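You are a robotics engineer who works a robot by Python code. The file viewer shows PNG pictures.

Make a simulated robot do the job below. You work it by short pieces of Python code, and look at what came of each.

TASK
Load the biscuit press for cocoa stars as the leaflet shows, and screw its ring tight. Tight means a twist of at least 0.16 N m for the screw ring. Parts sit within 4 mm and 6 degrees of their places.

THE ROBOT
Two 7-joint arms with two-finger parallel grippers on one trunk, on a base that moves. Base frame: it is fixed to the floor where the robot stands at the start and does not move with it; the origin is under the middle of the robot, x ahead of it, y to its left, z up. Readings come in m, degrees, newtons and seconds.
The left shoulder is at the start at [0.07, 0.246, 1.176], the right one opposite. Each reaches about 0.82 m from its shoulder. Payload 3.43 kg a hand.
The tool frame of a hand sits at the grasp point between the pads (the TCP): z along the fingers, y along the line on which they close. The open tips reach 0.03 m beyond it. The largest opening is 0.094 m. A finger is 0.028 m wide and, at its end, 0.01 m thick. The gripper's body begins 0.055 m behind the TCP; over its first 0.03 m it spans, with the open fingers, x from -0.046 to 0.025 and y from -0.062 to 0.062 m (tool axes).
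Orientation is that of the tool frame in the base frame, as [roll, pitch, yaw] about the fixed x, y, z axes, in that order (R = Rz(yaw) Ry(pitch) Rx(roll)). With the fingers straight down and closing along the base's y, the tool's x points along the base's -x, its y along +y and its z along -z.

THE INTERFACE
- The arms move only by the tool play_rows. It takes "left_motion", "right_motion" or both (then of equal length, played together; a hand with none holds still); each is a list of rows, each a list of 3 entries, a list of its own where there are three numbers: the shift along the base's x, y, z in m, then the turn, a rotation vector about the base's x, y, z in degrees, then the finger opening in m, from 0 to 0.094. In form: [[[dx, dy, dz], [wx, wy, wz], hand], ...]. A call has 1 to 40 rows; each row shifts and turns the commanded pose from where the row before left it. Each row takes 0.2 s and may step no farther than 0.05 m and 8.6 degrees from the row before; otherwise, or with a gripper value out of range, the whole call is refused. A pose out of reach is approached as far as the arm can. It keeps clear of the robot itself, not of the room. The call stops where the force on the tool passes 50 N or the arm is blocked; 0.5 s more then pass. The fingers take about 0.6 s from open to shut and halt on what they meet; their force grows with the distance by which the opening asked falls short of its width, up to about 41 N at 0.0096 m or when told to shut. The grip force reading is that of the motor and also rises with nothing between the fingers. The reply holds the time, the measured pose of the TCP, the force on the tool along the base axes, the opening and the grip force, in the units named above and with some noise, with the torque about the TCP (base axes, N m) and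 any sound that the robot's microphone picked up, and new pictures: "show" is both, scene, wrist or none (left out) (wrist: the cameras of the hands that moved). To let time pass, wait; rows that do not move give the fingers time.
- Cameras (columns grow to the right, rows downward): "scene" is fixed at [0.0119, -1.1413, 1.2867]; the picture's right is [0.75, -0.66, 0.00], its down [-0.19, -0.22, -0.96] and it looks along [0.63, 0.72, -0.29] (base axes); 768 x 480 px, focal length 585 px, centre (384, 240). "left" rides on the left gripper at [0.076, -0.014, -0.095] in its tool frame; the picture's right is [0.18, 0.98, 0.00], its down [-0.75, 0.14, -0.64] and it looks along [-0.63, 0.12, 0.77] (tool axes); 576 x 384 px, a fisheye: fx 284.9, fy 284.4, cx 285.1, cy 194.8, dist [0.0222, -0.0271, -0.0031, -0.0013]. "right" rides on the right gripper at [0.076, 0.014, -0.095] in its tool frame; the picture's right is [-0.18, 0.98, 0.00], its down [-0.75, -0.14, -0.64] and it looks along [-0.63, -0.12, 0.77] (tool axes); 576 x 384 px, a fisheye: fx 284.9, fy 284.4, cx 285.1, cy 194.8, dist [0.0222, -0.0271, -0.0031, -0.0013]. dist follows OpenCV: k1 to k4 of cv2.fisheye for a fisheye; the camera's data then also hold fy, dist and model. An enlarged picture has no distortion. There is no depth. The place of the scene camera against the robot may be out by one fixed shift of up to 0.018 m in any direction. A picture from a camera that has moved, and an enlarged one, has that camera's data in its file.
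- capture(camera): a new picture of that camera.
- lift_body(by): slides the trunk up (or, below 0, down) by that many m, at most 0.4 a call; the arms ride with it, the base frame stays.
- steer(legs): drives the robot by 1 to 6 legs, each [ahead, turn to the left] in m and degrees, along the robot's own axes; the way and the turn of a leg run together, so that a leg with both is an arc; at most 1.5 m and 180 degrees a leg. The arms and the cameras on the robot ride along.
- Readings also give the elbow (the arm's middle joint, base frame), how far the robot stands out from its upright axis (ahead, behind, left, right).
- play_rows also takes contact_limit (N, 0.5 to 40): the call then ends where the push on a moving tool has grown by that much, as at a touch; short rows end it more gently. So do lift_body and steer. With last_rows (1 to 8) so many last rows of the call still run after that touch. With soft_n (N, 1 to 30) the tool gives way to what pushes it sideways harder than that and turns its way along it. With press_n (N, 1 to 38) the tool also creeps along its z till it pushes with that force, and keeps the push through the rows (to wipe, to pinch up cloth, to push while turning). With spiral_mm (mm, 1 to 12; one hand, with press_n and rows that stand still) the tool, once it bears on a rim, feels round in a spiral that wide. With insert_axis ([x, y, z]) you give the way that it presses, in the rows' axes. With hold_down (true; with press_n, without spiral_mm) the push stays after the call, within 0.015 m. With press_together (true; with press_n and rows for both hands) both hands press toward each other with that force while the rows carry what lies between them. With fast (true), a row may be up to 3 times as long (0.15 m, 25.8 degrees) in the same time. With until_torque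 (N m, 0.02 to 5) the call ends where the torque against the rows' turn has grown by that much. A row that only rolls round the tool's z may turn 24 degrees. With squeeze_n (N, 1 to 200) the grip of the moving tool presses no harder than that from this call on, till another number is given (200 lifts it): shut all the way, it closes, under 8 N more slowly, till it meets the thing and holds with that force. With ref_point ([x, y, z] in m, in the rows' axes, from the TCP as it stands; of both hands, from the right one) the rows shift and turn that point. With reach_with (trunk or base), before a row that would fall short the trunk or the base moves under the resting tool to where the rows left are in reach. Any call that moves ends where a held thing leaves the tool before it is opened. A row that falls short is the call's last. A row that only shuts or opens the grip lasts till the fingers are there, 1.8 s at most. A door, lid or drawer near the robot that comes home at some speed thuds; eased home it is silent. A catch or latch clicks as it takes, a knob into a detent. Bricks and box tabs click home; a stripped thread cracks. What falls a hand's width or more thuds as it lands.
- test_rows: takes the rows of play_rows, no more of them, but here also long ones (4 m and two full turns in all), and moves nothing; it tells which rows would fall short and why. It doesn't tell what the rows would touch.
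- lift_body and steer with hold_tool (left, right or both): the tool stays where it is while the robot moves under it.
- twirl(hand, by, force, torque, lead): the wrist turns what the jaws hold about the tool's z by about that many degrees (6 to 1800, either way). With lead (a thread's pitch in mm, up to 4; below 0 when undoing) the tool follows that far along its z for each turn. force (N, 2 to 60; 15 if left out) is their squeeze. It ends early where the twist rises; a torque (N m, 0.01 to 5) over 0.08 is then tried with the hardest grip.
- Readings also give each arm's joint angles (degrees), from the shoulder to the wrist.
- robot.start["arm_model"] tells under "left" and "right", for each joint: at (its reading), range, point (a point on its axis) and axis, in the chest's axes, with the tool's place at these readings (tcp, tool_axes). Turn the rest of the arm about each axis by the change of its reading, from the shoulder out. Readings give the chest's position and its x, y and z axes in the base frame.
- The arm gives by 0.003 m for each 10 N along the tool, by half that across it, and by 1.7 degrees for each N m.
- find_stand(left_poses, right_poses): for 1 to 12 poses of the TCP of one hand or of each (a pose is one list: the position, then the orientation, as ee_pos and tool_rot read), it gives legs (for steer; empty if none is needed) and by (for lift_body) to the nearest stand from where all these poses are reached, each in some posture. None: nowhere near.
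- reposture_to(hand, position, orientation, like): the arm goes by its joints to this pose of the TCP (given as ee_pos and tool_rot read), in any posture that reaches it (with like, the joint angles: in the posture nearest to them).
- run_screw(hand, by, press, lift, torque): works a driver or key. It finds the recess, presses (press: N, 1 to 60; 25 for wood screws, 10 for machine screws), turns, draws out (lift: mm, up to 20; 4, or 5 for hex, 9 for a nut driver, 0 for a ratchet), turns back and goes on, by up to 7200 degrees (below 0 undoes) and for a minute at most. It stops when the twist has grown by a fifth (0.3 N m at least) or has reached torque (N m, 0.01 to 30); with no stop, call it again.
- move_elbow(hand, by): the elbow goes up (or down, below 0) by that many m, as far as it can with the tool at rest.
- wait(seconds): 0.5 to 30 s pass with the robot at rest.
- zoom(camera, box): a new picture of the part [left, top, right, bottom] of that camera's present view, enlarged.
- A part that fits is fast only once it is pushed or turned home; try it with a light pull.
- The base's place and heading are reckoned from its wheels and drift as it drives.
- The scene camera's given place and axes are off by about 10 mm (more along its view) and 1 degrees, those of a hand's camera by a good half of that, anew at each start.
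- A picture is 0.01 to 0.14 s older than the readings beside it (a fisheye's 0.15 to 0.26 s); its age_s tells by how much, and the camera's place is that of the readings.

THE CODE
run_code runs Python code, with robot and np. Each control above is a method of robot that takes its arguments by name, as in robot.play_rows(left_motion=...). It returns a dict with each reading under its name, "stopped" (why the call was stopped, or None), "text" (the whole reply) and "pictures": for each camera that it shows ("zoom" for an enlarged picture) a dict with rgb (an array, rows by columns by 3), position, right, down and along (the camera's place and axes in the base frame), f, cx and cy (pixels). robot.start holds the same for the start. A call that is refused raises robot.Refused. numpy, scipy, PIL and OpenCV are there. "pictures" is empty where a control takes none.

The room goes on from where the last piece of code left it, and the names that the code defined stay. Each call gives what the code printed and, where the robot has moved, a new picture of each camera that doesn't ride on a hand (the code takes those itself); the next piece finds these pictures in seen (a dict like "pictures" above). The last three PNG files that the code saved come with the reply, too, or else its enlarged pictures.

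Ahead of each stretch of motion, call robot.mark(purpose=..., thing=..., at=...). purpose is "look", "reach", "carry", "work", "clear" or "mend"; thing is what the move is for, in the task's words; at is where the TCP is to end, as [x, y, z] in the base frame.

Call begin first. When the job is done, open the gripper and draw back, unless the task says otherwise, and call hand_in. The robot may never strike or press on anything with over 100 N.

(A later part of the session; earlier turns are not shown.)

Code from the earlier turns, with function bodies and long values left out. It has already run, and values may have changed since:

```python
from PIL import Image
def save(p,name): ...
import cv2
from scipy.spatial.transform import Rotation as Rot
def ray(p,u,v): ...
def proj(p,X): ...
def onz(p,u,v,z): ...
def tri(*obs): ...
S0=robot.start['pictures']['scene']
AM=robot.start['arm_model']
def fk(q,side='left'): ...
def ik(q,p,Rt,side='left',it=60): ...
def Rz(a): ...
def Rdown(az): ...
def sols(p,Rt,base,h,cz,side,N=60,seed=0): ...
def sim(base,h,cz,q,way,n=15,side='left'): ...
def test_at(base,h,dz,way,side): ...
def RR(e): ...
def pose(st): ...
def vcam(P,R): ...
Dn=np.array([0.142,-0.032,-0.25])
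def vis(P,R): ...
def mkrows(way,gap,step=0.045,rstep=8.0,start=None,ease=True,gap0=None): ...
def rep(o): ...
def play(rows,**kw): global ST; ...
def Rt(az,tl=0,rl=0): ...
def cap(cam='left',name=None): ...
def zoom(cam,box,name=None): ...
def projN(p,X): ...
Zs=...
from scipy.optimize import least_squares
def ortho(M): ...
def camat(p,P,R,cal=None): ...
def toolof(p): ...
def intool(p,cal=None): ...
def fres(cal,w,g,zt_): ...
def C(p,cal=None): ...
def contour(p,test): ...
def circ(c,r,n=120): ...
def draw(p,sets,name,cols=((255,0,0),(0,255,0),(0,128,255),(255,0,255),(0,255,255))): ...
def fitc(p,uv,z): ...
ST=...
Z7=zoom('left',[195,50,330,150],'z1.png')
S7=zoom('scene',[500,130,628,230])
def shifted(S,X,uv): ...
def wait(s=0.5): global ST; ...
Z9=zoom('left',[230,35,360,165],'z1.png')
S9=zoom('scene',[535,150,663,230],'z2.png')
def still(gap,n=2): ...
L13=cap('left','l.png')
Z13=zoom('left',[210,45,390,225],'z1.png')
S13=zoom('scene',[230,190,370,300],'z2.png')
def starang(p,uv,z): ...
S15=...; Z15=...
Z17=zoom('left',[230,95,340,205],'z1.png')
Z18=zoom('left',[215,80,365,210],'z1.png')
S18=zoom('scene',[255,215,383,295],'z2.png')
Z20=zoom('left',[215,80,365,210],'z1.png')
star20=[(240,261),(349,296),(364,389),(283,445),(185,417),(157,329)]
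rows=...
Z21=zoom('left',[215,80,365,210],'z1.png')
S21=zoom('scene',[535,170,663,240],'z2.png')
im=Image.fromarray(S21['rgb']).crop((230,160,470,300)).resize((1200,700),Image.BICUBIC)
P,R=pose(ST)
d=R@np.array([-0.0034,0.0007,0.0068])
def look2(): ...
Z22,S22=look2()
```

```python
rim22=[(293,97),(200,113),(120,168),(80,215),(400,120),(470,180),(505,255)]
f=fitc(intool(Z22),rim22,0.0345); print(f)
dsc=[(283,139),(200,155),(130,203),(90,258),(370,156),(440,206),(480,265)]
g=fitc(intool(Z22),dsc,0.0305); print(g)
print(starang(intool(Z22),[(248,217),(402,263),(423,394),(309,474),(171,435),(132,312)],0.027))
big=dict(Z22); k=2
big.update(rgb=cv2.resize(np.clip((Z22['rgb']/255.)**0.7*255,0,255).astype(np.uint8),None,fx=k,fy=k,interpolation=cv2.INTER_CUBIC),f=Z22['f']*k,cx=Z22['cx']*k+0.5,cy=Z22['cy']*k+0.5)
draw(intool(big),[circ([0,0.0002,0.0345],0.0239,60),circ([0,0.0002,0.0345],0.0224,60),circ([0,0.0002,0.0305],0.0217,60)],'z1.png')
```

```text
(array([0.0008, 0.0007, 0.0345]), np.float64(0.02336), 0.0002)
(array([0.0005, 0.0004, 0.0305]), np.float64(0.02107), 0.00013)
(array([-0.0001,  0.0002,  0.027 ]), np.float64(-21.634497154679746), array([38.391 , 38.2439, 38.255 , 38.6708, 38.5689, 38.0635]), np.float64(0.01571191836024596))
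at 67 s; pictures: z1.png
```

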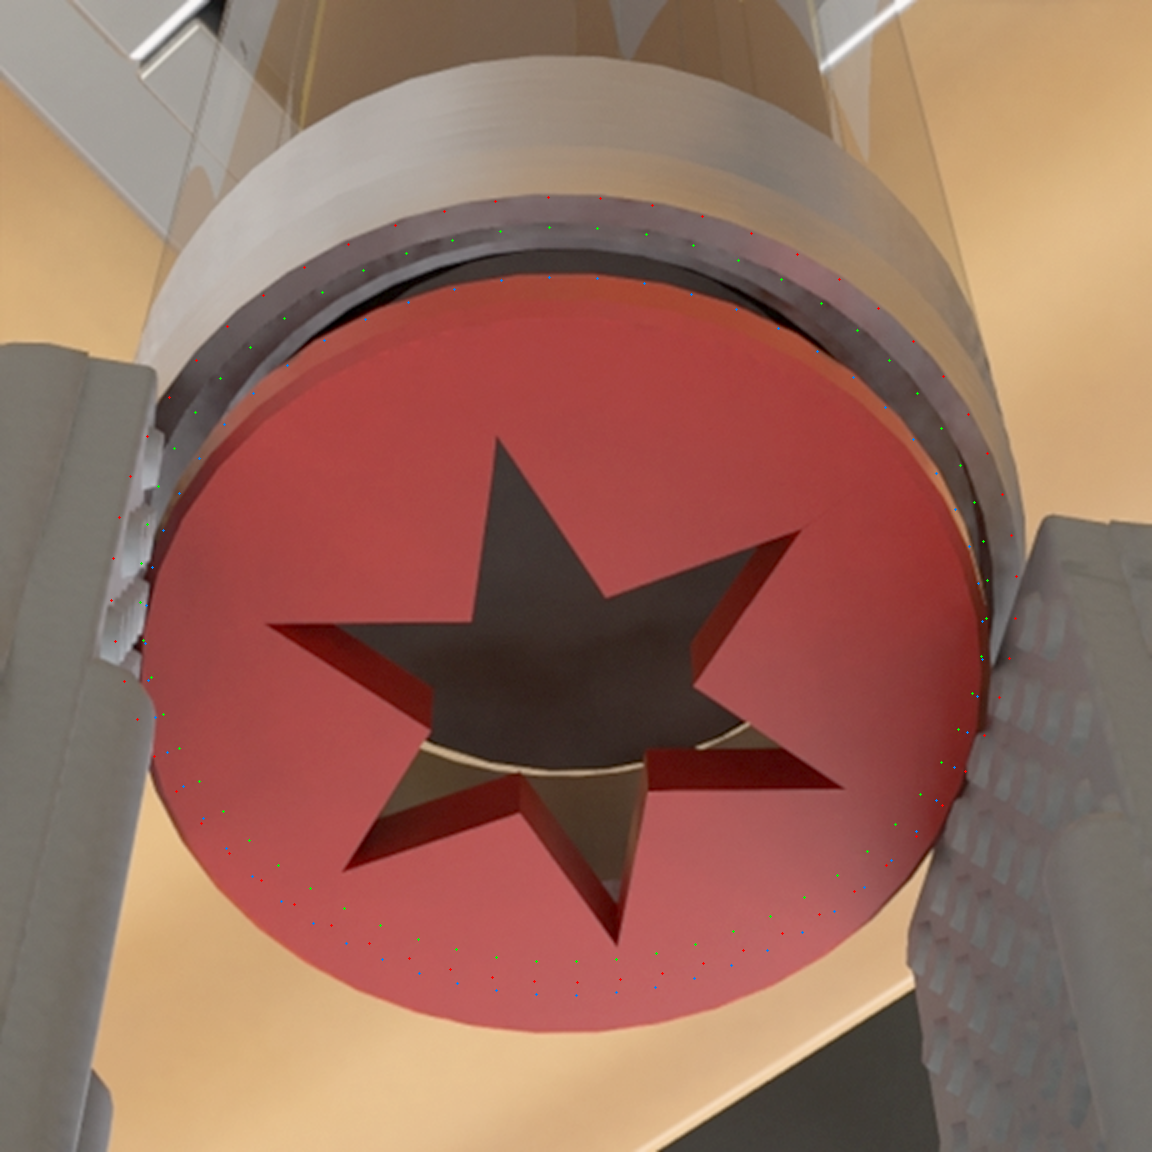

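```python
P,R=pose(ST)
d=R@np.array([0,0.0003,0.0044])
play([[(d/3).tolist(),[0,0,0],0.0]]*3+still(0.0,3),contact_limit=3)
Z23,S23=look2()
```

```text
t 67.9 stop None pos [0.8561, -0.6707, 1.1031] rot [-179.7, 0.2, 119.3] F [0.3, 0.1, -0.4] M [0.02, 0.0, -0.02] gap 0.0434 10.8 
  q [110.8, 21.2, -79.3, 72.3, 94.5, -95.3, -50.0] elbow [0.5328, -0.7479, 1.3441] chest [0.0748, -0.5696, 1.2566]
   {'left_mean force': [0.01, -0.33, -0.17], 'right_mean force': [-0.24, 0.13, 0.0], "left joints allow a turn about the tool's z of": [120.0, -220.0]}
[ 0.8563 -0.6716  1.1033]
at 68 s; pictures: scene, z1.png, z2.png
```

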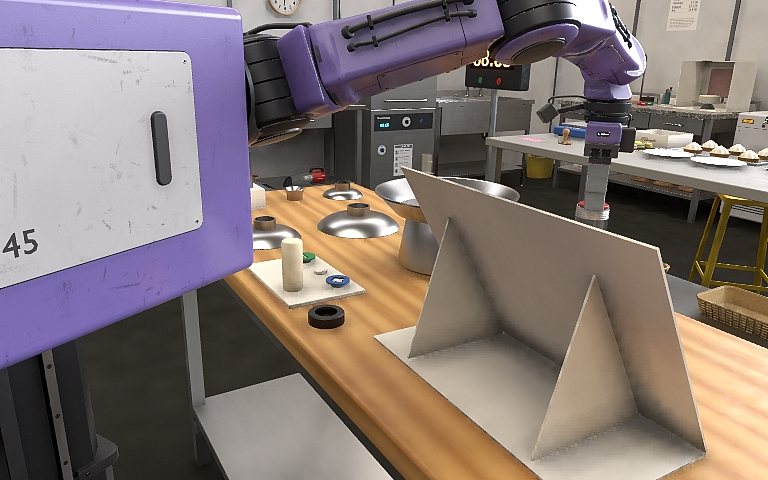

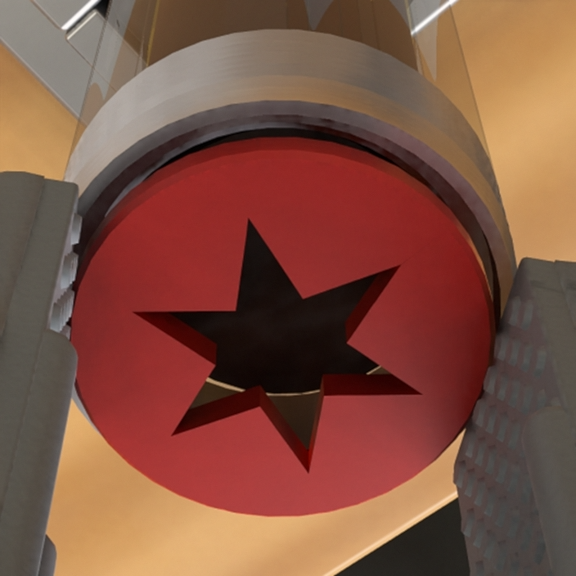

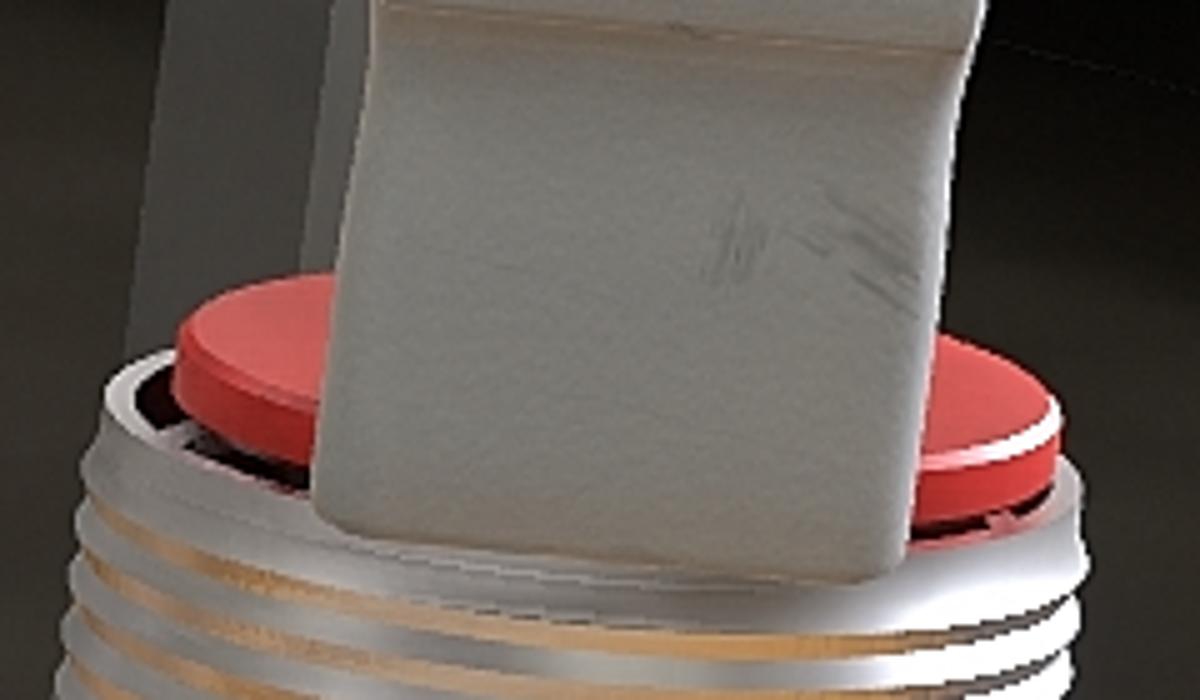

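```python
print(fitc(intool(Z23),[(293,101),(200,117),(120,170),(80,215),(400,123),(470,180),(508,255)],0.031))
P,R=pose(ST)
play([[(R@np.array([0.0008,0,0.0002])).tolist(),[0,0,0],0.0],[(R@np.array([0,0,0.0011])).tolist(),[0,0,0],0.0]]+still(0.0,3),contact_limit=3)
Z24,S24=look2()
```

```text
(array([0.0021, 0.0006, 0.031 ]), np.float64(0.02321), 0.00018)
t 69.1 stop None pos [0.8557, -0.6714, 1.1026] rot [-179.9, 0.1, 119.3] F [0.2, 0.2, 2.2] M [0.08, -0.03, 0.01] gap 0.0434 10.4 
  q [110.7, 21.1, -79.3, 72.4, 94.4, -95.1, -50.1] elbow [0.5328, -0.7479, 1.3441] chest [0.0743, -0.5695, 1.2566]
   {'left_mean force': [0.71, -0.28, 2.71], 'right_mean force': [-0.41, 0.26, 0.41], "left joints allow a turn about the tool's z of": [120.0, -220.0]}
[ 0.8564 -0.671   1.104 ]
at 69 s; pictures: scene, z1.png, z2.png
```

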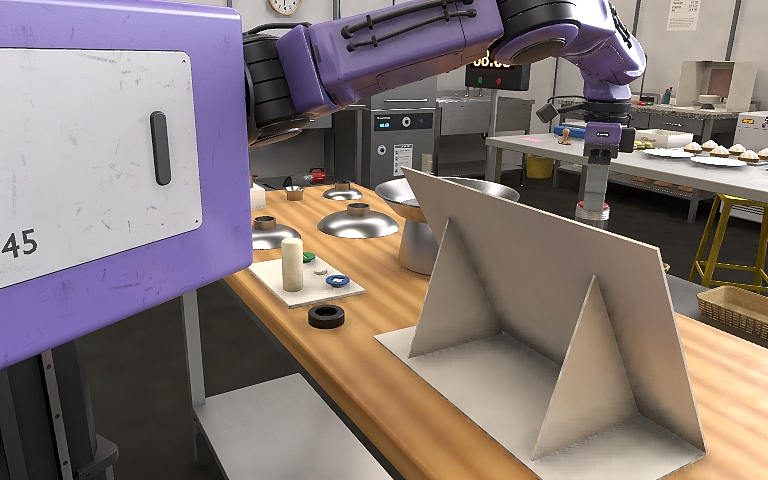

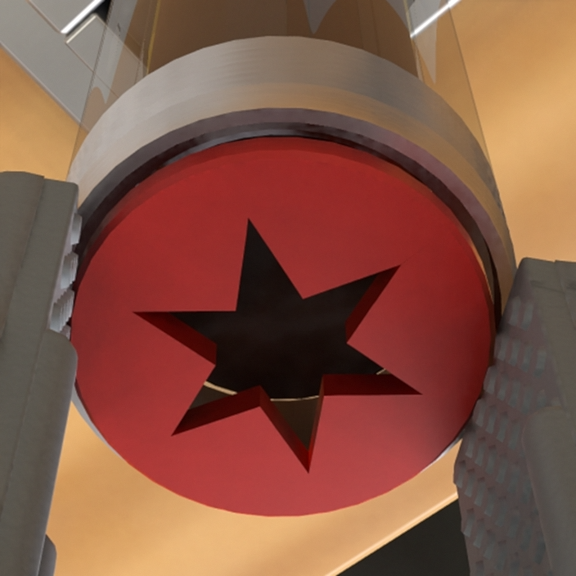

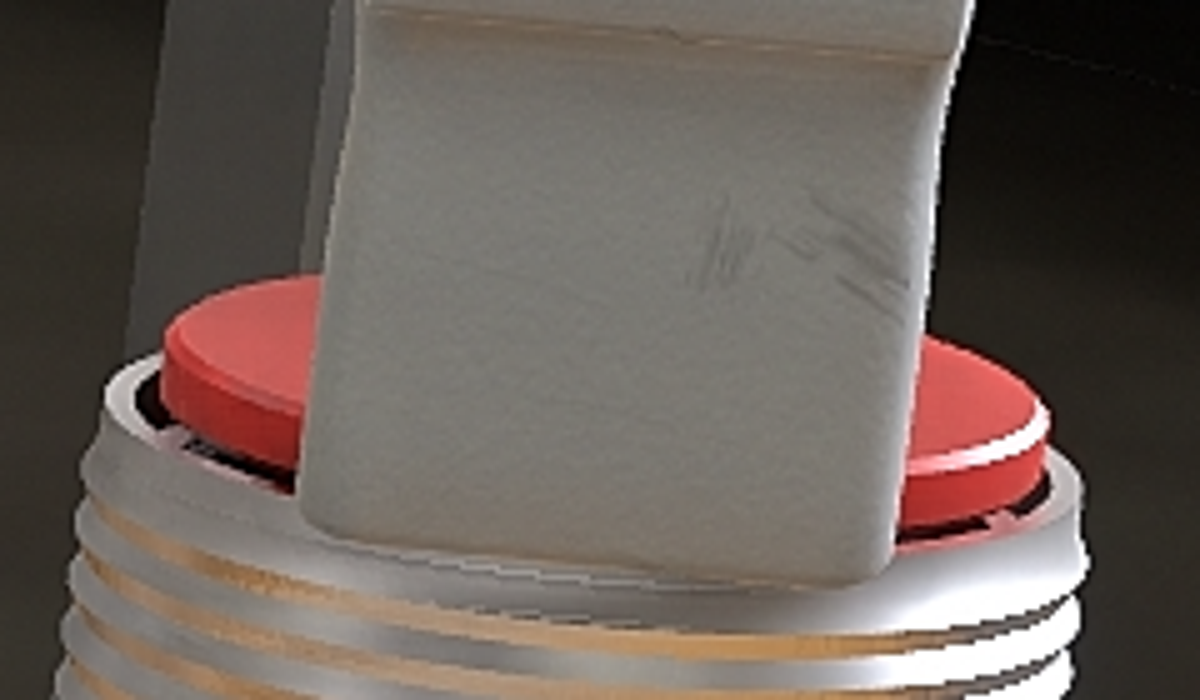

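```python
robot.mark(purpose='clear',thing='red star disc',at=list(ST['left_ee_pos']))
play(still(0.048,2)+still(0.06,3))
Z25,S25=look2()
```

```text
t 70.7 stop None pos [0.8547, -0.6721, 1.1025] rot [179.9, 0.1, 119.3] F [-0.2, -0.7, 0.7] M [0.04, 0.03, 0.0] gap 0.0593 0.0 
  q [110.6, 20.9, -79.3, 72.7, 94.5, -94.8, -50.3] elbow [0.5309, -0.7484, 1.3421] chest [0.0747, -0.5696, 1.2566]
   {'left_mean force': [-0.08, 0.13, 1.19], 'right_mean force': [-0.14, -0.06, -0.02], "left joints allow a turn about the tool's z of": [120.0, -220.0]}
[ 0.8555 -0.6719  1.1022]
at 71 s; pictures: scene, z1.png, z2.png
```

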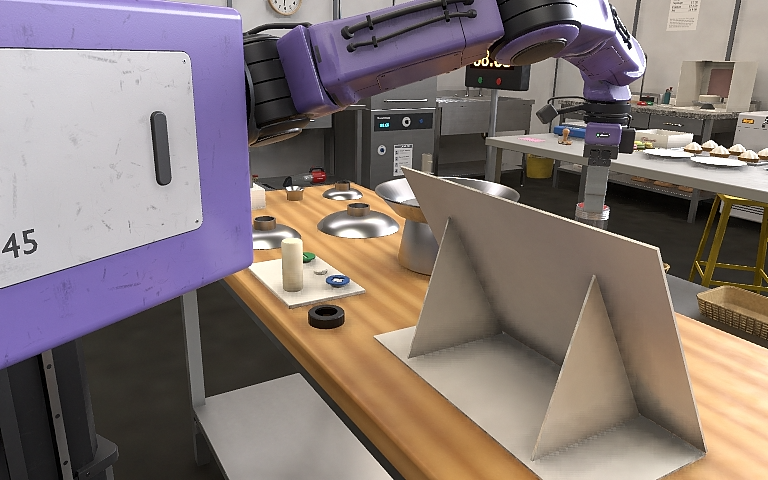

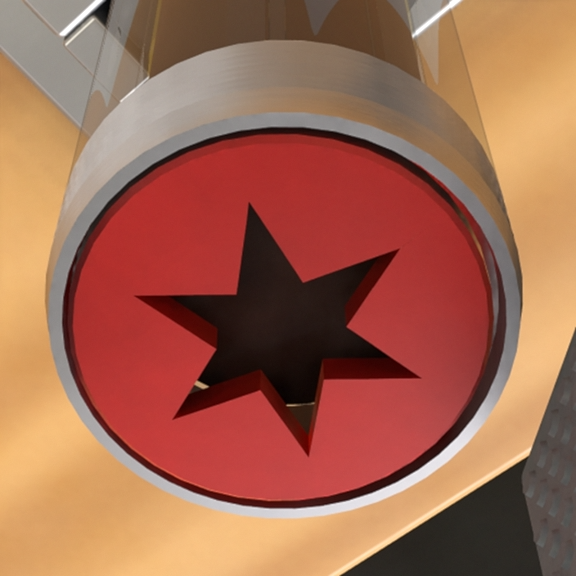

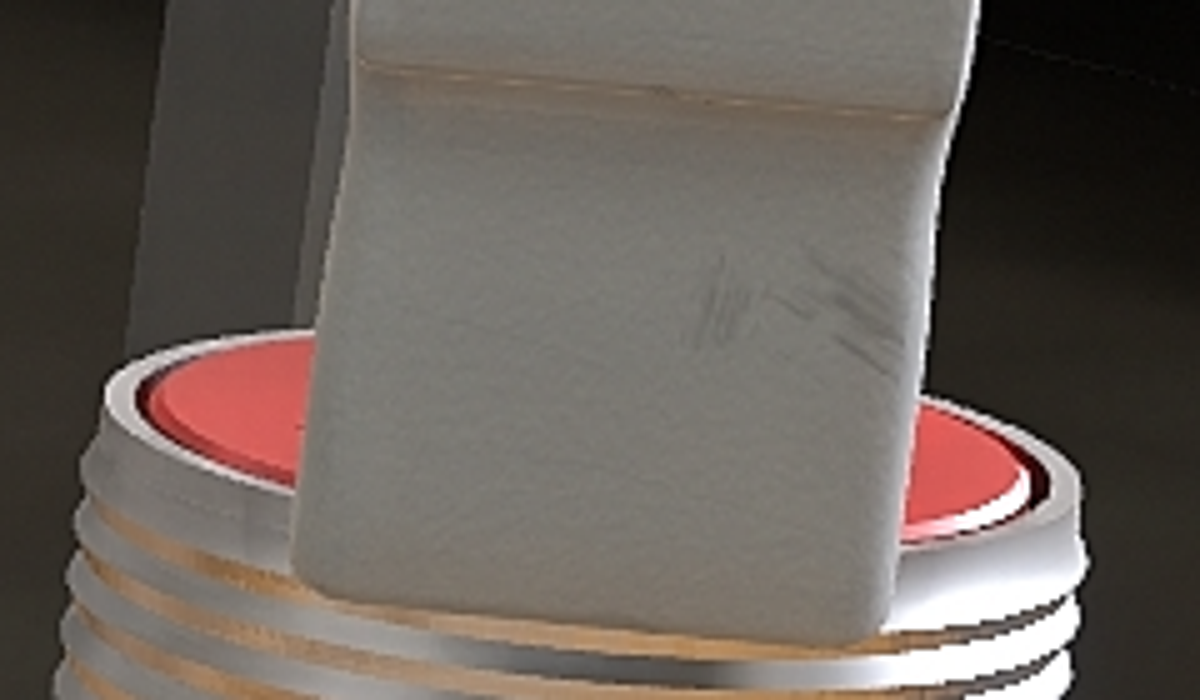

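```python
print(starang(C(Z25),[(249,200),(400,248),(421,378),(308,458),(173,419),(134,295)],1.0725))
def world_fk(q,st=None):
    st=st or ST; Rc=np.array(st['chest axes']).T; c=np.array(st['chest position'])
    P,R,pts,axs=fk(q); return Rc@P+c,Rc@R,pts@Rc.T+c,axs@Rc.T
SA=zoom('scene',[380,0,700,230]); P,R=pose(ST)
Sx=shifted(S25,P+R@[0,0,0.03],(348,248)); SAx=dict(SA,position=Sx['position'])
Pw,Rw,pts,axs=world_fk(ST['left_joint angles']); print(Pw,pts[5],axs[4],axs[5])
draw(SAx,[np.linspace(pts[3],pts[5],30),np.linspace(pts[5],Pw,20),np.linspace(pts[5],pts[5]+0.1*axs[5],11),np.linspace(pts[5],pts[5]+0.3*axs[4],31)],'z1.png')
print('easel corner rel', onz(dict(S0,position=Sx['position']),401,168,1.145))
for az in (119,180):
    way=[('up',[0.84,-0.63,1.15],Rt(125)),('mid',[0.68,-0.40,1.12],Rt((az+119)/2+10)),('pre',[0.53,-0.39,1.02],Rt(az)),('pre2',[0.51,-0.414,0.96],Rt(az)),('grasp',[0.509,-0.416,0.915],Rt(az))]
    q=sim((0.0747,-0.5695),-71.4,1.2565,ST['left_joint angles'],way)
    Pw,Rw,pts,axs=world_fk(q); print(pts[3:6],axs[4],axs[5])
    print(robot.test_rows(left_motion=mkrows([w[1:] for w in way],0.08))['text'])
```

```text
(array([ 0.8557, -0.6718,  1.0725]), np.float64(20.865846851955535), array([20.6626, 21.1226, 20.9308, 20.3768, 21.2514, 20.8509]), np.float64(0.01576774012545143))
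[ 0.856  -0.6716  1.1028] [ 0.8556 -0.6713  1.2928] [-0.9341 -0.3047  0.1861] [-0.1582 -0.8508  0.5013]
easel corner rel [ 0.5818 -0.5179  1.145 ]
up       [117.  20. -85.  79.  93. -99. -49.] 0.0 elbow [ 0.52 -0.74  1.37]
mid      [ 118.   28. -101.  115.   96.  -92.  -96.] 0.0 elbow [ 0.55 -0.7   1.37]
pre      [ 112.   33.  -88.  142.  112.  -79. -142.] 0.0 elbow [ 0.57 -0.7   1.34]
pre2     [ 112.   36.  -74.  142.  123.  -69. -152.] 0.0169 elbow [ 0.58 -0.69  1.33]
grasp    [ 110.   42.  -64.  140.  130.  -63. -159.] 0.0149 elbow [ 0.59 -0.67  1.31]
[[ 0.5946 -0.6671  1.3111]
 [ 0.586  -0.5831  1.2389]
 [ 0.509  -0.4161  1.1051]] [ 0.3387 -0.7342  0.5885] [0.8582 0.1155 0.5001]
every row is in reach
up       [117.  20. -85.  79.  93. -99. -49.] 0.0 elbow [ 0.52 -0.74  1.37]
mid      [ 118.   28. -101.  115.   96.  -92.  -65.] 0.0 elbow [ 0.55 -0.7   1.38]
pre      [115.  33. -90. 142. 109. -76. -82.] 0.0 elbow [ 0.57 -0.69  1.35]
pre2     [115.  37. -75. 142. 121. -66. -93.] 0.017 elbow [ 0.58 -0.68  1.34]
grasp    [ 113.   44.  -66.  140.  128.  -60. -100.] 0.015 elbow [ 0.6  -0.66  1.32]
[[ 0.5959 -0.6581  1.3211]
 [ 0.587  -0.5767  1.2461]
 [ 0.509  -0.4161  1.1051]] [ 0.3428 -0.7057  0.6201] [0.8537 0.1453 0.5001]
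every row is in reach
at 71 s; pictures: scene, z1.png
```

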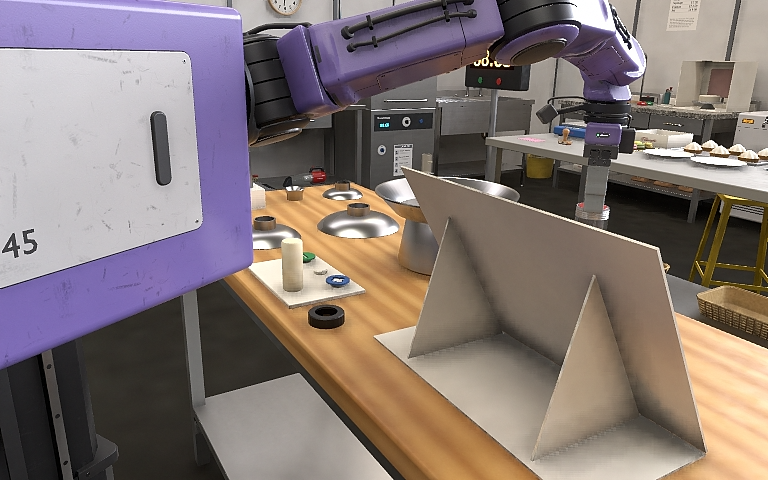

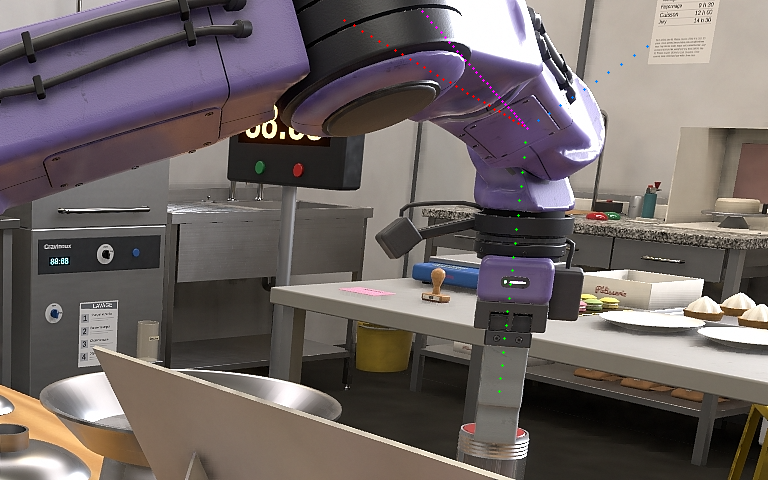

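```python
def W(Z,loc): 
    P,R=toolof(Z); return P+R@np.array(loc)
SOBS=[(S7,(267.5,178),W(Z7,[0.0017,0,0.0505])),(S9,(439.5,198),W(Z9,[0.0017,0,0.0505])),(S13,(312.5,88.5),W(Z13,[0,0,0.03])),(S18,(418.5,221.5),W(Z18,[0,0.029,0.03])),(S15,(367.5,304.5),W(Z15,[-0.0015,0.0005,0.106])),(S21,(339.5,202),W(Z21,[0,0,0.029]))]
def scal(S,x):
    M=Rot.from_rotvec(x[3:]).as_matrix(); return dict(S,position=np.array(S['position'])+x[:3],right=M@S['right'],down=M@S['down'],along=M@S['along'])
s=least_squares(lambda x:np.r_[np.concatenate([(proj(scal(S,x),X)-uv)/(S['f']*0.001) for S,uv,X in SOBS]),x[:3]/0.02,x[3:]/0.02],np.zeros(6)); SC=s.x; print(SC,s.fun)
Zc=C(Zs[0]); Zc['position']=Zc['position']+[0.0,0.0135,0]
CORN,e=tri((scal(S0,SC),401,168),(Zc,57,129)); print(CORN,e)
RING,e=tri((scal(S0,SC),326.5,311),(C(L13),163,186)); print(RING,e)
Bc=CORN+[-0.085,-0.425,0]
EZ=np.array([CORN+a*(Bc-CORN)+b*Dn for a in np.linspace(0,1,43) for b in np.linspace(0,1,29)])
def segd(a,b):
    d=b-a; t=np.clip((EZ-a)@d/(d@d),0,1); return np.linalg.norm(EZ-a-t[:,None]*d,axis=1).min()
def clear(q,st=None):
    P,R,pts,axs=world_fk(q,st); w=pts[5]
    return np.round([segd(w+0.1*axs[4],w+0.31*axs[4])-0.055,segd(w+0.11*axs[4],w+0.045*axs[5])-0.048,segd(w,P-0.06*R[:,2])-0.06,segd(pts[3]-0.02*axs[3],pts[3]+0.02*axs[3])-0.07],3)
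def swivel(q,dz):
    q=np.array(q,float); P,R,pts,axs=fk(q); z0=pts[3][2]; rg=np.array(AM['left']['range'])
    for i in range(400):
        P1,R1,pts,axs=fk(q)
        if pts[3][2]-z0>=dz: break
        J=np.vstack([np.cross(axs,P1-pts).T,axs.T]); n=np.linalg.svd(J)[2][-1]
        if fk(q+n)[2][3][2]<pts[3][2]: n=-n
        q,_=ik(q+n,P,R)
    return q
def sim2(q,way,st=None,n=8):
    st=st or ST; Rc=np.array(st['chest axes']).T; c=np.array(st['chest position']); P,R,_,_=world_fk(q,st)
    for name,p,Rt_ in way:
        p=np.array(p,float); w=Rot.from_matrix(Rt_@R.T).as_rotvec(); worst=0; cl=np.ones(4)
        for s in np.linspace(0,1,n+1)[1:]:
            q,e=ik(q,Rc.T@(P+s*(p-P)-c),Rc.T@Rot.from_rotvec(w*s).as_matrix()@R); worst=max(worst,e); cl=np.minimum(cl,clear(q,st))
        P,R=p,Rt_
        print(f'{name:6s}',np.round(q),round(worst,4),'elbow',np.round(world_fk(q,st)[2][3],2),'clear',cl)
    return q
az=160
way=[('up',[0.84,-0.63,1.15],Rt(125)),('mid',[0.70,-0.38,1.12],Rt(140)),('pre',[0.57,-0.39,1.02],Rt(az)),('pre2',[0.512,-0.414,0.95],Rt(az)),('grasp',[0.509,-0.416,0.915],Rt(az))]
for dz in (0,0.04,0.06,0.08,0.1):
    q=swivel(ST['left_joint angles'],dz); print(dz,np.round(q)); sim2(q,way)
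```

```text
[-0.007   0.0018  0.007  -0.0191 -0.014   0.0068] [-0.3186 -1.5801 -0.565  -0.8857  0.6663  0.1366 -0.5028  0.2615  0.5063
  1.216   0.1848  0.8664 -0.3505  0.0882  0.3497 -0.953  -0.6988  0.3403]
[ 0.574  -0.5206  1.141 ] [0.0001, 0.0001]
[ 0.5117 -0.4178  0.8951] [0.0016, 0.0016]
0 [111.  21. -79.  73.  94. -95. -50.]
up     [117.  20. -85.  79.  93. -99. -49.] 0.0001 elbow [ 0.52 -0.74  1.37] clear [0.162 0.226 0.216 0.118]
mid    [ 119.   34. -102.  109.   96.  -92.  -83.] 0.0001 elbow [ 0.57 -0.68  1.37] clear [0.161 0.169 0.122 0.145]
pre    [115.  33. -88. 135. 107. -76. -94.] 0.0 elbow [ 0.57 -0.69  1.35] clear [0.064 0.072 0.071 0.125]
pre2   [ 114.   38.  -73.  142.  123.  -65. -113.] 0.0067 elbow [ 0.58 -0.68  1.33] clear [0.014 0.021 0.062 0.112]
grasp  [ 112.   43.  -66.  140.  128.  -61. -119.] 0.0038 elbow [ 0.6  -0.66  1.32] clear [-0.007  0.001  0.062  0.1  ]
0.04 [122.  24. -70.  73.  74. -84. -49.]
up     [129.  22. -77.  79.  73. -88. -47.] 0.0001 elbow [ 0.52 -0.71  1.41] clear [0.199 0.236 0.216 0.163]
mid    [ 139.   30. -102.  109.   74.  -76.  -82.] 0.0001 elbow [ 0.54 -0.64  1.44] clear [0.182 0.19  0.122 0.197]
pre    [139.  32. -96. 135.  87. -54. -97.] 0.0 elbow [ 0.55 -0.64  1.43] clear [0.094 0.099 0.071 0.208]
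pre2   [ 144.   42.  -89.  142.  108.  -41. -126.] 0.0073 elbow [ 0.57 -0.6   1.41] clear [0.048 0.054 0.062 0.193]
grasp  [ 144.   49.  -84.  140.  118.  -39. -136.] 0.0042 elbow [ 0.59 -0.58  1.39] clear [0.028 0.036 0.063 0.17 ]
0.06 [129.  27. -64.  73.  61. -79. -46.]
up     [136.  23. -72.  79.  61. -82. -44.] 0.0001 elbow [ 0.52 -0.68  1.43] clear [0.213 0.241 0.216 0.186]
mid    [ 152.   28. -101.  109.   59.  -67.  -77.] 0.0001 elbow [ 0.52 -0.61  1.47] clear [0.192 0.201 0.122 0.223]
pre    [ 155.   30. -101.  135.   70.  -41.  -93.] 0.0 elbow [ 0.52 -0.59  1.47] clear [0.113 0.105 0.071 0.252]
pre2   [ 168.   40. -102.  142.   97.  -22. -134.] 0.0076 elbow [ 0.54 -0.52  1.46] clear [0.075 0.074 0.062 0.239]
grasp  [ 167.   49.  -99.  140.  115.  -24. -149.] 0.0044 elbow [ 0.57 -0.51  1.42] clear [0.051 0.06  0.063 0.204]
0.08 [139.  31. -57.  73.  43. -73. -40.]
up     [147.  27. -65.  79.  43. -77. -38.] 0.0001 elbow [ 0.52 -0.64  1.46] clear [0.226 0.246 0.216 0.21 ]
mid    [ 167.   25. -100.  109.   38.  -59.  -66.] 0.0001 elbow [ 0.49 -0.56  1.5 ] clear [0.201 0.208 0.122 0.251]
pre    [ 168.   27. -104.  135.   51.  -32.  -83.] 0.0002 elbow [ 0.49 -0.55  1.5 ] clear [0.126 0.101 0.071 0.284]
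pre2   [ 168.   40. -102.  142.   97.  -22. -134.] 0.0076 elbow [ 0.54 -0.52  1.46] clear [0.075 0.074 0.062 0.239]
grasp  [ 167.   49.  -99.  140.  115.  -24. -149.] 0.0044 elbow [ 0.57 -0.51  1.42] clear [0.051 0.06  0.063 0.204]
0.1 [151.  39. -49.  73.  19. -71. -29.]
up     [160.  34. -57.  79.  21. -74. -26.] 0.0001 elbow [ 0.53 -0.59  1.47] clear [0.231 0.248 0.216 0.226]
mid    [ 168.   25. -100.  109.   37.  -59.  -66.] 0.0002 elbow [ 0.49 -0.55  1.5 ] clear [0.203 0.208 0.122 0.269]
pre    [ 168.   27. -104.  135.   51.  -32.  -83.] 0.0002 elbow [ 0.49 -0.55  1.5 ] clear [0.126 0.101 0.071 0.284]
pre2   [ 168.   40. -102.  142.   97.  -22. -134.] 0.0076 elbow [ 0.54 -0.52  1.46] clear [0.075 0.074 0.062 0.239]
grasp  [ 167.   49.  -99.  140.  115.  -24. -149.] 0.0044 elbow [ 0.57 -0.51  1.42] clear [0.051 0.06  0.063 0.204]
at 71 s; pictures: none, as the robot has not moved
```

```python
P,R=pose(ST)
way=[('up',P+[-0.008,0.02,0.045],Rt(122)),('mid',[0.72,-0.41,1.13],Rt(155)),('pre',[0.555,-0.396,1.01],Rt(180))]
q=sim2(ST['left_joint angles'],way)
rows=mkrows([(P+[0,0,0.012],Rt(119.3))]+[w[1:] for w in way],0.078,step=0.04)
tr=robot.test_rows(left_motion=rows); print(tr['text'])
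if 'every row' in tr['text']:
    robot.mark(purpose='reach',thing='screw ring',at=[0.511,-0.417,0.917])
    play(rows)
    ST=robot.move_elbow(hand='left',by=0.10); rep(ST)
    L26=cap('left','l.png'); S26=zoom('scene',[260,220,400,340],'z2.png')
```

```text
up     [116.  20. -84.  75.  93. -99. -48.] 0.0 elbow [ 0.52 -0.74  1.37] clear [0.162 0.227 0.217 0.117]
mid    [ 120.   30. -100.  107.   95.  -93.  -62.] 0.0001 elbow [ 0.56 -0.7   1.38] clear [0.171 0.178 0.126 0.143]
pre    [115.  33. -86. 138. 109. -75. -77.] 0.0 elbow [ 0.57 -0.7   1.35] clear [0.055 0.064 0.063 0.124]
every row is in reach
t 74.3 stop None pos [0.5565, -0.3945, 1.0093] rot [-180.0, 0.0, 179.9] F [0.4, 0.1, 1.5] M [-0.01, 0.01, -0.02] gap 0.0786 0.0 
  q [113.9, 33.0, -86.1, 137.4, 109.7, -75.4, -77.0] elbow [0.5694, -0.6978, 1.3471] chest [0.0747, -0.5695, 1.2568]
   {"left joints allow a turn about the tool's z of": [130.0, -250.0]}
t 75.9 stop None pos [0.5567, -0.3947, 1.0093] rot [-180.0, -0.1, 180.0] F [-0.9, 0.3, 0.5] M [-0.01, -0.04, -0.01] gap 0.0786 0.1 
  q [145.3, 32.1, -97.3, 137.4, 84.0, -47.6, -80.5] elbow [0.5402, -0.6202, 1.4456] chest [0.0752, -0.5704, 1.2559]
at 76 s; pictures: scene, l.png, z2.png
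```

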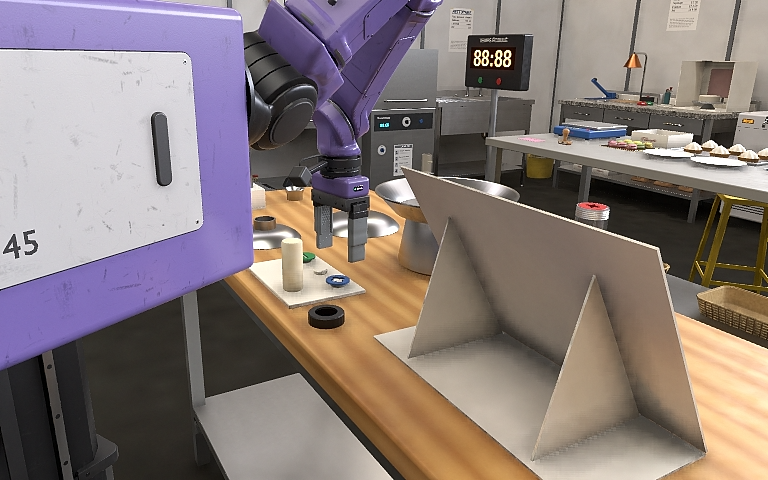

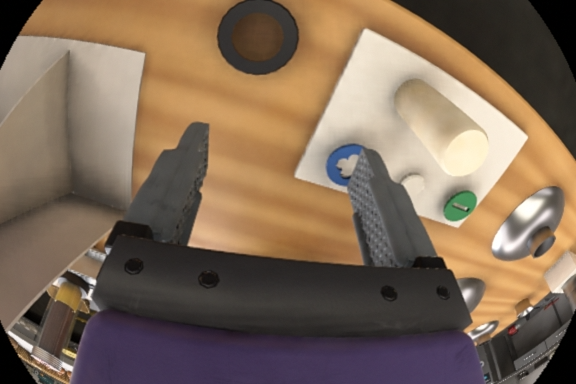

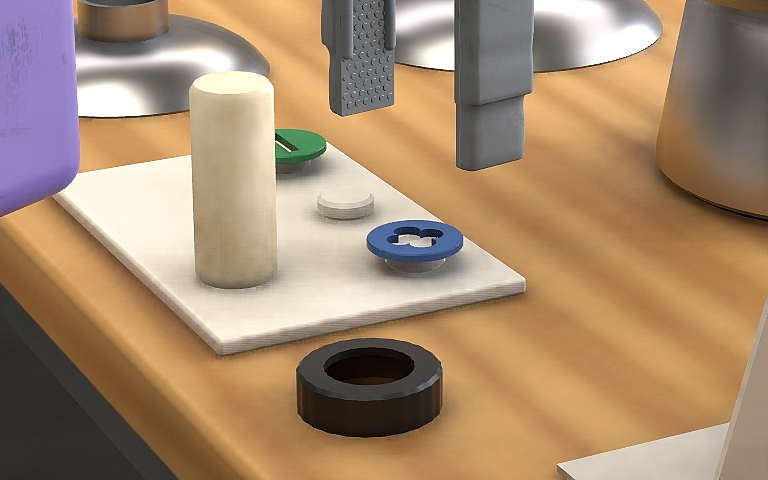

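```python
Z26=zoom('left',[205,0,310,85]); 
Image.fromarray(np.clip((Z26['rgb']/255.)**0.6*255,0,255).astype(np.uint8)).save('z1.png')
Image.fromarray(np.clip((S26['rgb']/255.)**0.55*255,0,255).astype(np.uint8)).crop((280,320,460,450)).resize((900,650),Image.BICUBIC).save('z2.png')
P,R=toolof(Z26)
Sx=shifted(scal(S26,SC),P+R@[0,0.0393,0.03],(368.5,110)); print(Sx['position']-scal(S26,SC)['position'])
ct=contour(Z26,lambda h,s,v:(s<90)&(v<90))
f=fitc(C(Z26),ct[::10],0.897); print(f)
Xr=tri((Sx,369.5,366.5),(C(Z26),*proj(C(Z26),f[0]))); print(Xr,P,R.T@(Xr[0]-P))
way=[('a',[0.52,-0.412,0.955],Rt(180)),('b',[0.511,-0.417,0.94],Rt(180)),('grasp',[0.511,-0.417,0.916],Rt(180))]
q=sim2(ST['left_joint angles'],way)
```

```text
[ 0.     -0.0003 -0.0007]
(array([ 0.5113, -0.4226,  0.897 ]), np.float64(0.02854), 0.00022)
(array([ 0.5109, -0.4224,  0.896 ]), [0.0006, 0.0006]) [ 0.557  -0.3957  1.0093] [ 0.046  -0.0265  0.1134]
a      [ 151.   41.  -93.  142.  101.  -36. -104.] 0.0 elbow [ 0.56 -0.58  1.43] clear [0.058 0.062 0.061 0.211]
b      [ 152.   44.  -92.  142.  108.  -35. -112.] 0.0034 elbow [ 0.57 -0.57  1.42] clear [0.049 0.055 0.061 0.202]
grasp  [ 151.   49.  -89.  140.  116.  -34. -119.] 0.0006 elbow [ 0.58 -0.56  1.4 ] clear [0.035 0.043 0.062 0.183]
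at 76 s; pictures: z1.png, z2.png
```

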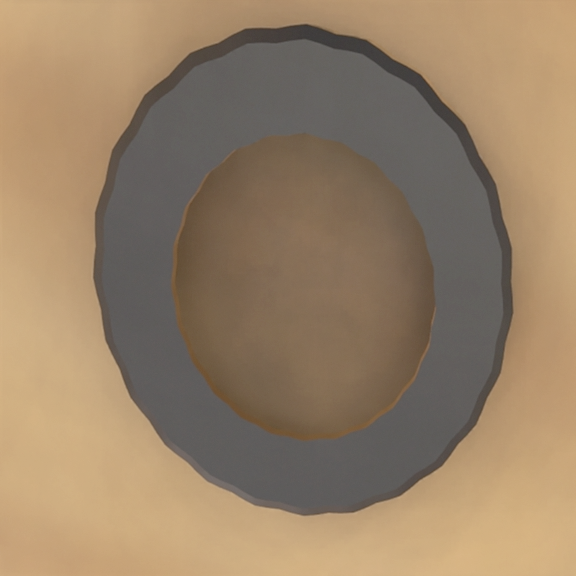

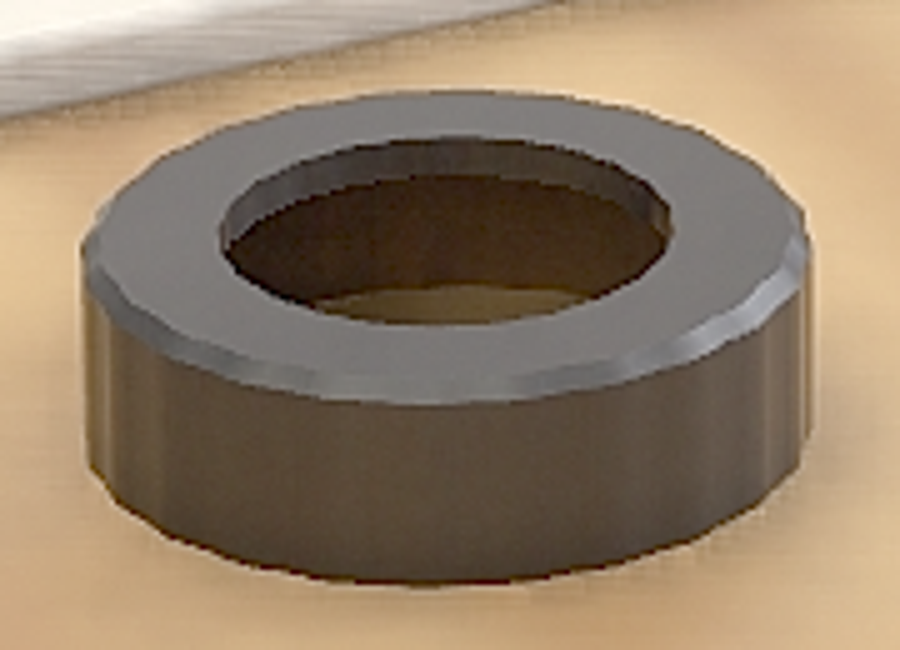

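```python
rows=mkrows([([0.522,-0.416,0.958],Rt(180)),([0.511,-0.4218,0.931],Rt(180))],0.074,step=0.025)+still(0.074,2)
tr=robot.test_rows(left_motion=rows); print(tr['text'])
if 'every row' in tr['text']:
    play(rows); print(clear(ST['left_joint angles']))
    Z27=zoom('left',[195,65,385,215],'z1.png'); S27=zoom('scene',[262,260,390,340],'z2.png')
```

```text
every row is in reach
t 77.4 stop None pos [0.5088, -0.4209, 0.9309] rot [-180.0, -0.1, 180.0] F [0.0, 0.3, 0.0] M [0.05, 0.0, 0.01] gap 0.0756 0.0 
  q [152.3, 45.3, -90.2, 141.9, 111.3, -33.3, -115.0] elbow [0.5713, -0.5632, 1.4176] chest [0.075, -0.57, 1.256]
   {'left_mean force': [0.57, 0.28, -0.46], 'right_mean force': [-0.38, -0.1, 0.21], "left joints allow a turn about the tool's z of": [110.0, -290.0]}
[0.042 0.049 0.06  0.198]
at 77 s; pictures: scene, z1.png, z2.png
```

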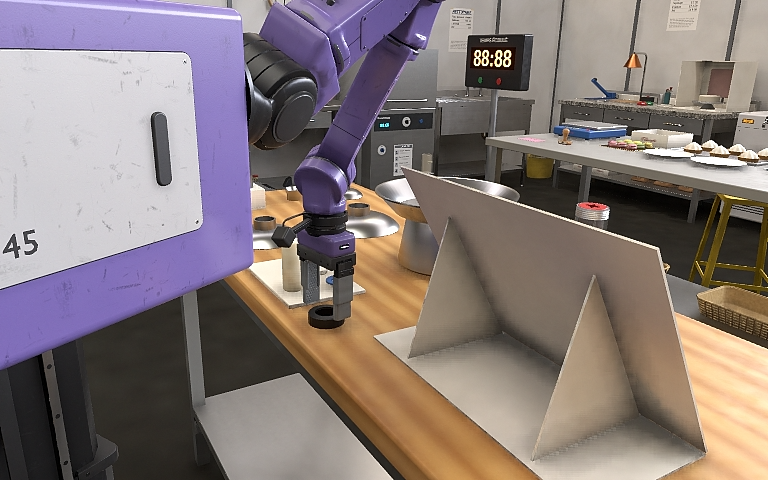

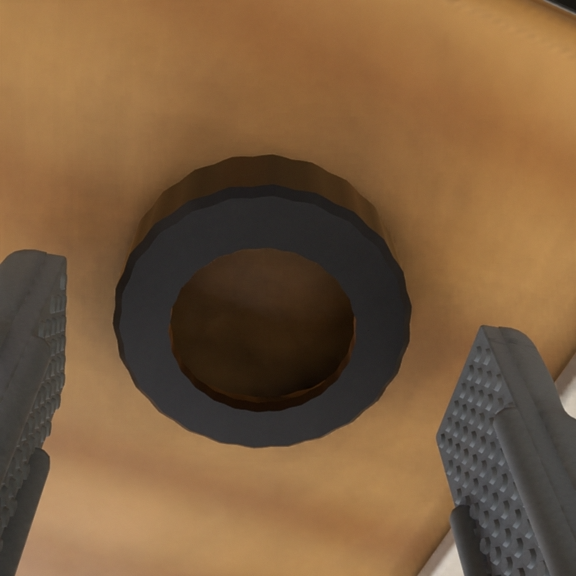

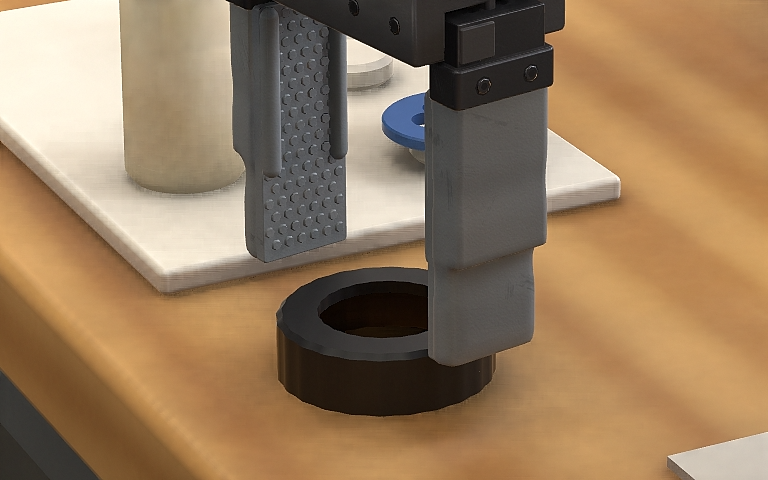

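```python
P,R=toolof(Z27)
hole=[(264,248),(171,322),(355,322),(198,268),(330,270),(264,398),(200,378),(328,378)]
for z in (0.033,0.035,0.037): print(fitc(intool(Z27),hole,z))
Sx=shifted(scal(S27,SC),P+R@[0,0.0378,0.03],(305.5,250.5))
f=fitc(intool(Z27),hole,0.035)
Xr=tri((Sx,385.5,309.5),(C(Z27),*proj(intool(Z27),f[0]))); print(Xr,P,R.T@(Xr[0]-P))
print(fitc(intool(Z27),[(113,318),(411,312),(262,447),(265,185),(160,412),(366,410),(157,222),(372,226)],0.036))
```

```text
(array([ 0.0039, -0.0014,  0.033 ]), np.float64(0.01691), 0.00045)
(array([ 0.0027, -0.0012,  0.035 ]), np.float64(0.01717), 0.00045)
(array([ 0.0016, -0.001 ,  0.037 ]), np.float64(0.01744), 0.00046)
(array([ 0.5092, -0.4232,  0.8979]), [0.0012, 0.0012]) [ 0.5113 -0.4215  0.9318] [ 0.002  -0.0016  0.0339]
(array([ 0.0013, -0.0012,  0.036 ]), np.float64(0.02889), 0.00012)
at 77 s; pictures: none, as the robot has not moved
```

```python
P,R=pose(ST)
d=R@np.array([0.0011,-0.0012,0.0183])
robot.mark(purpose='reach',thing='screw ring',at=(P+d).tolist())
play([[(d*k).tolist(),[0,0,0],0.072] for k in (0.35,0.4,0.25)]+still(0.072,1)+still(0.0,2),squeeze_n=25); print(clear(ST['left_joint angles']))
Z28=zoom('left',[195,65,385,215],'z1.png'); S28=zoom('scene',[262,260,390,340],'z2.png')
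```

```text
t 79.5 stop None pos [0.5088, -0.4244, 0.9131] rot [-179.6, 0.2, 179.8] F [0.0, 0.3, 0.0] M [0.05, 0.02, -0.01] gap 0.0578 24.6 
  q [148.2, 48.9, -85.9, 140.4, 118.3, -35.9, -118.3] elbow [0.5848, -0.5635, 1.3977] chest [0.0749, -0.57, 1.2554]
   {'left_mean force': [0.07, 0.02, 0.05], 'right_mean force': [-0.18, 0.13, -0.27], "left joints allow a turn about the tool's z of": [110.0, -300.0]}
[0.028 0.037 0.064 0.178]
at 80 s; pictures: scene, z1.png, z2.png
```

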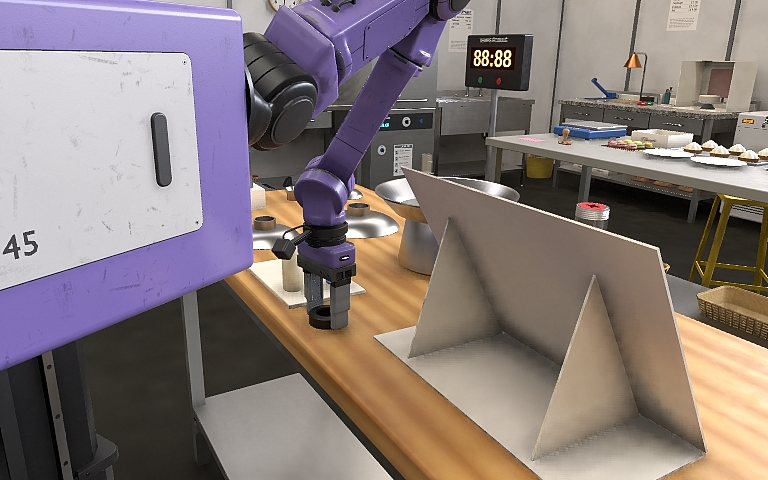

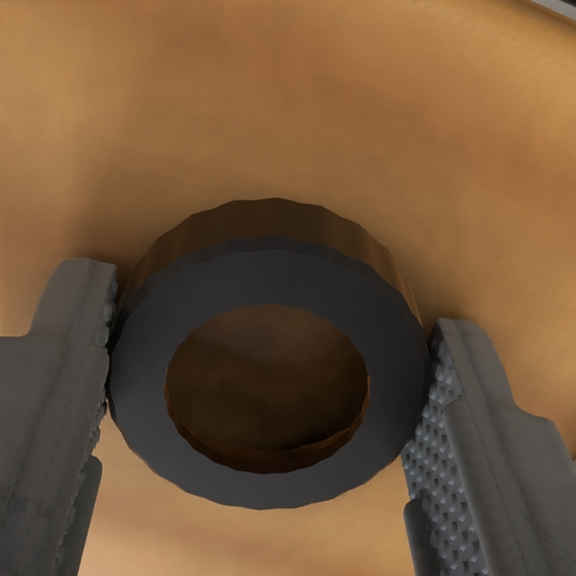

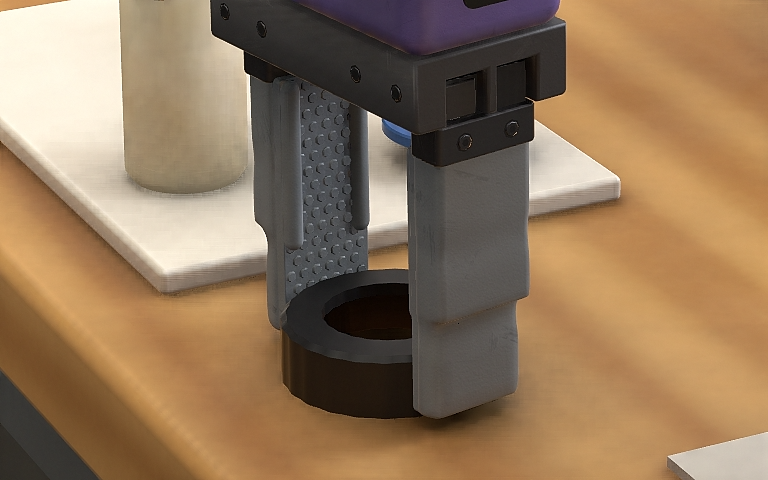

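```python
print(fitc(intool(Z28),[(108,385),(430,378),(268,509),(272,236),(155,470),(385,465),(150,278),(390,285)],0.018))
P,R=pose(ST)
way=[('a',[0.522,-0.416,0.96],Rt(180)),('b',[0.57,-0.395,1.06],Rt(186)),('mid',[0.72,-0.42,1.15],Rt(228)),('up',[0.84,-0.635,1.15],Rt(287)),('end',[0.8553,-0.6712,1.116],Rt(299))]
q=sim2(ST['left_joint angles'],way)
rows=mkrows([w[1:] for w in way],0.0,step=0.04,rstep=8.3)+still(0.0,3)
tr=robot.test_rows(left_motion=rows); print(len(rows),tr['text'])
if 'every row' in tr['text']:
    robot.mark(purpose='carry',thing='screw ring',at=[0.8553,-0.6712,1.10])
    play(rows)
    Z29=zoom('left',[205,75,375,215],'z1.png'); S29=zoom('scene',[535,170,663,240])
    Image.fromarray(S29['rgb']).crop((200,120,500,320)).resize((1200,800),Image.BICUBIC).save('z2.png')
```

```text
(array([0.0002, 0.0002, 0.018 ]), np.float64(0.0287), 0.00024)
a      [ 148.   39.  -91.  142.  101.  -38. -101.] 0.0047 elbow [ 0.56 -0.6   1.43] clear [0.032 0.04  0.056 0.183]
b      [ 142.   24. -102.  137.   78.  -58.  -63.] 0.0025 elbow [ 0.52 -0.65  1.46] clear [0.066 0.065 0.056 0.216]
mid    [ 135.   25. -100.  107.   77.  -83.   15.] 0.0001 elbow [ 0.53 -0.68  1.44] clear [0.132 0.133 0.063 0.21 ]
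up     [122.  20. -82.  78.  85. -94. 114.] 0.0 elbow [ 0.52 -0.73  1.39] clear [0.199 0.206 0.13  0.162]
end    [117.  21. -77.  72.  86. -92. 130.] 0.0001 elbow [ 0.53 -0.74  1.37] clear [0.181 0.235 0.22  0.138]
22 every row is in reach
t 84.0 stop None pos [0.8552, -0.6692, 1.1157] rot [179.9, -0.2, -61.0] F [-1.1, 0.2, -0.4] M [-0.02, 0.01, 0.01] gap 0.0578 24.7 
  q [119.1, 22.4, -74.7, 72.3, 81.9, -89.9, 130.7] elbow [0.5313, -0.7309, 1.3728] chest [0.0747, -0.5699, 1.256]
   {'left_mean force': [0.39, -0.39, -0.57], 'right_mean force': [0.37, -0.08, -0.28], "left joints allow a turn about the tool's z of": [310.0, -40.0]}
at 84 s; pictures: scene, z1.png, z2.png
```

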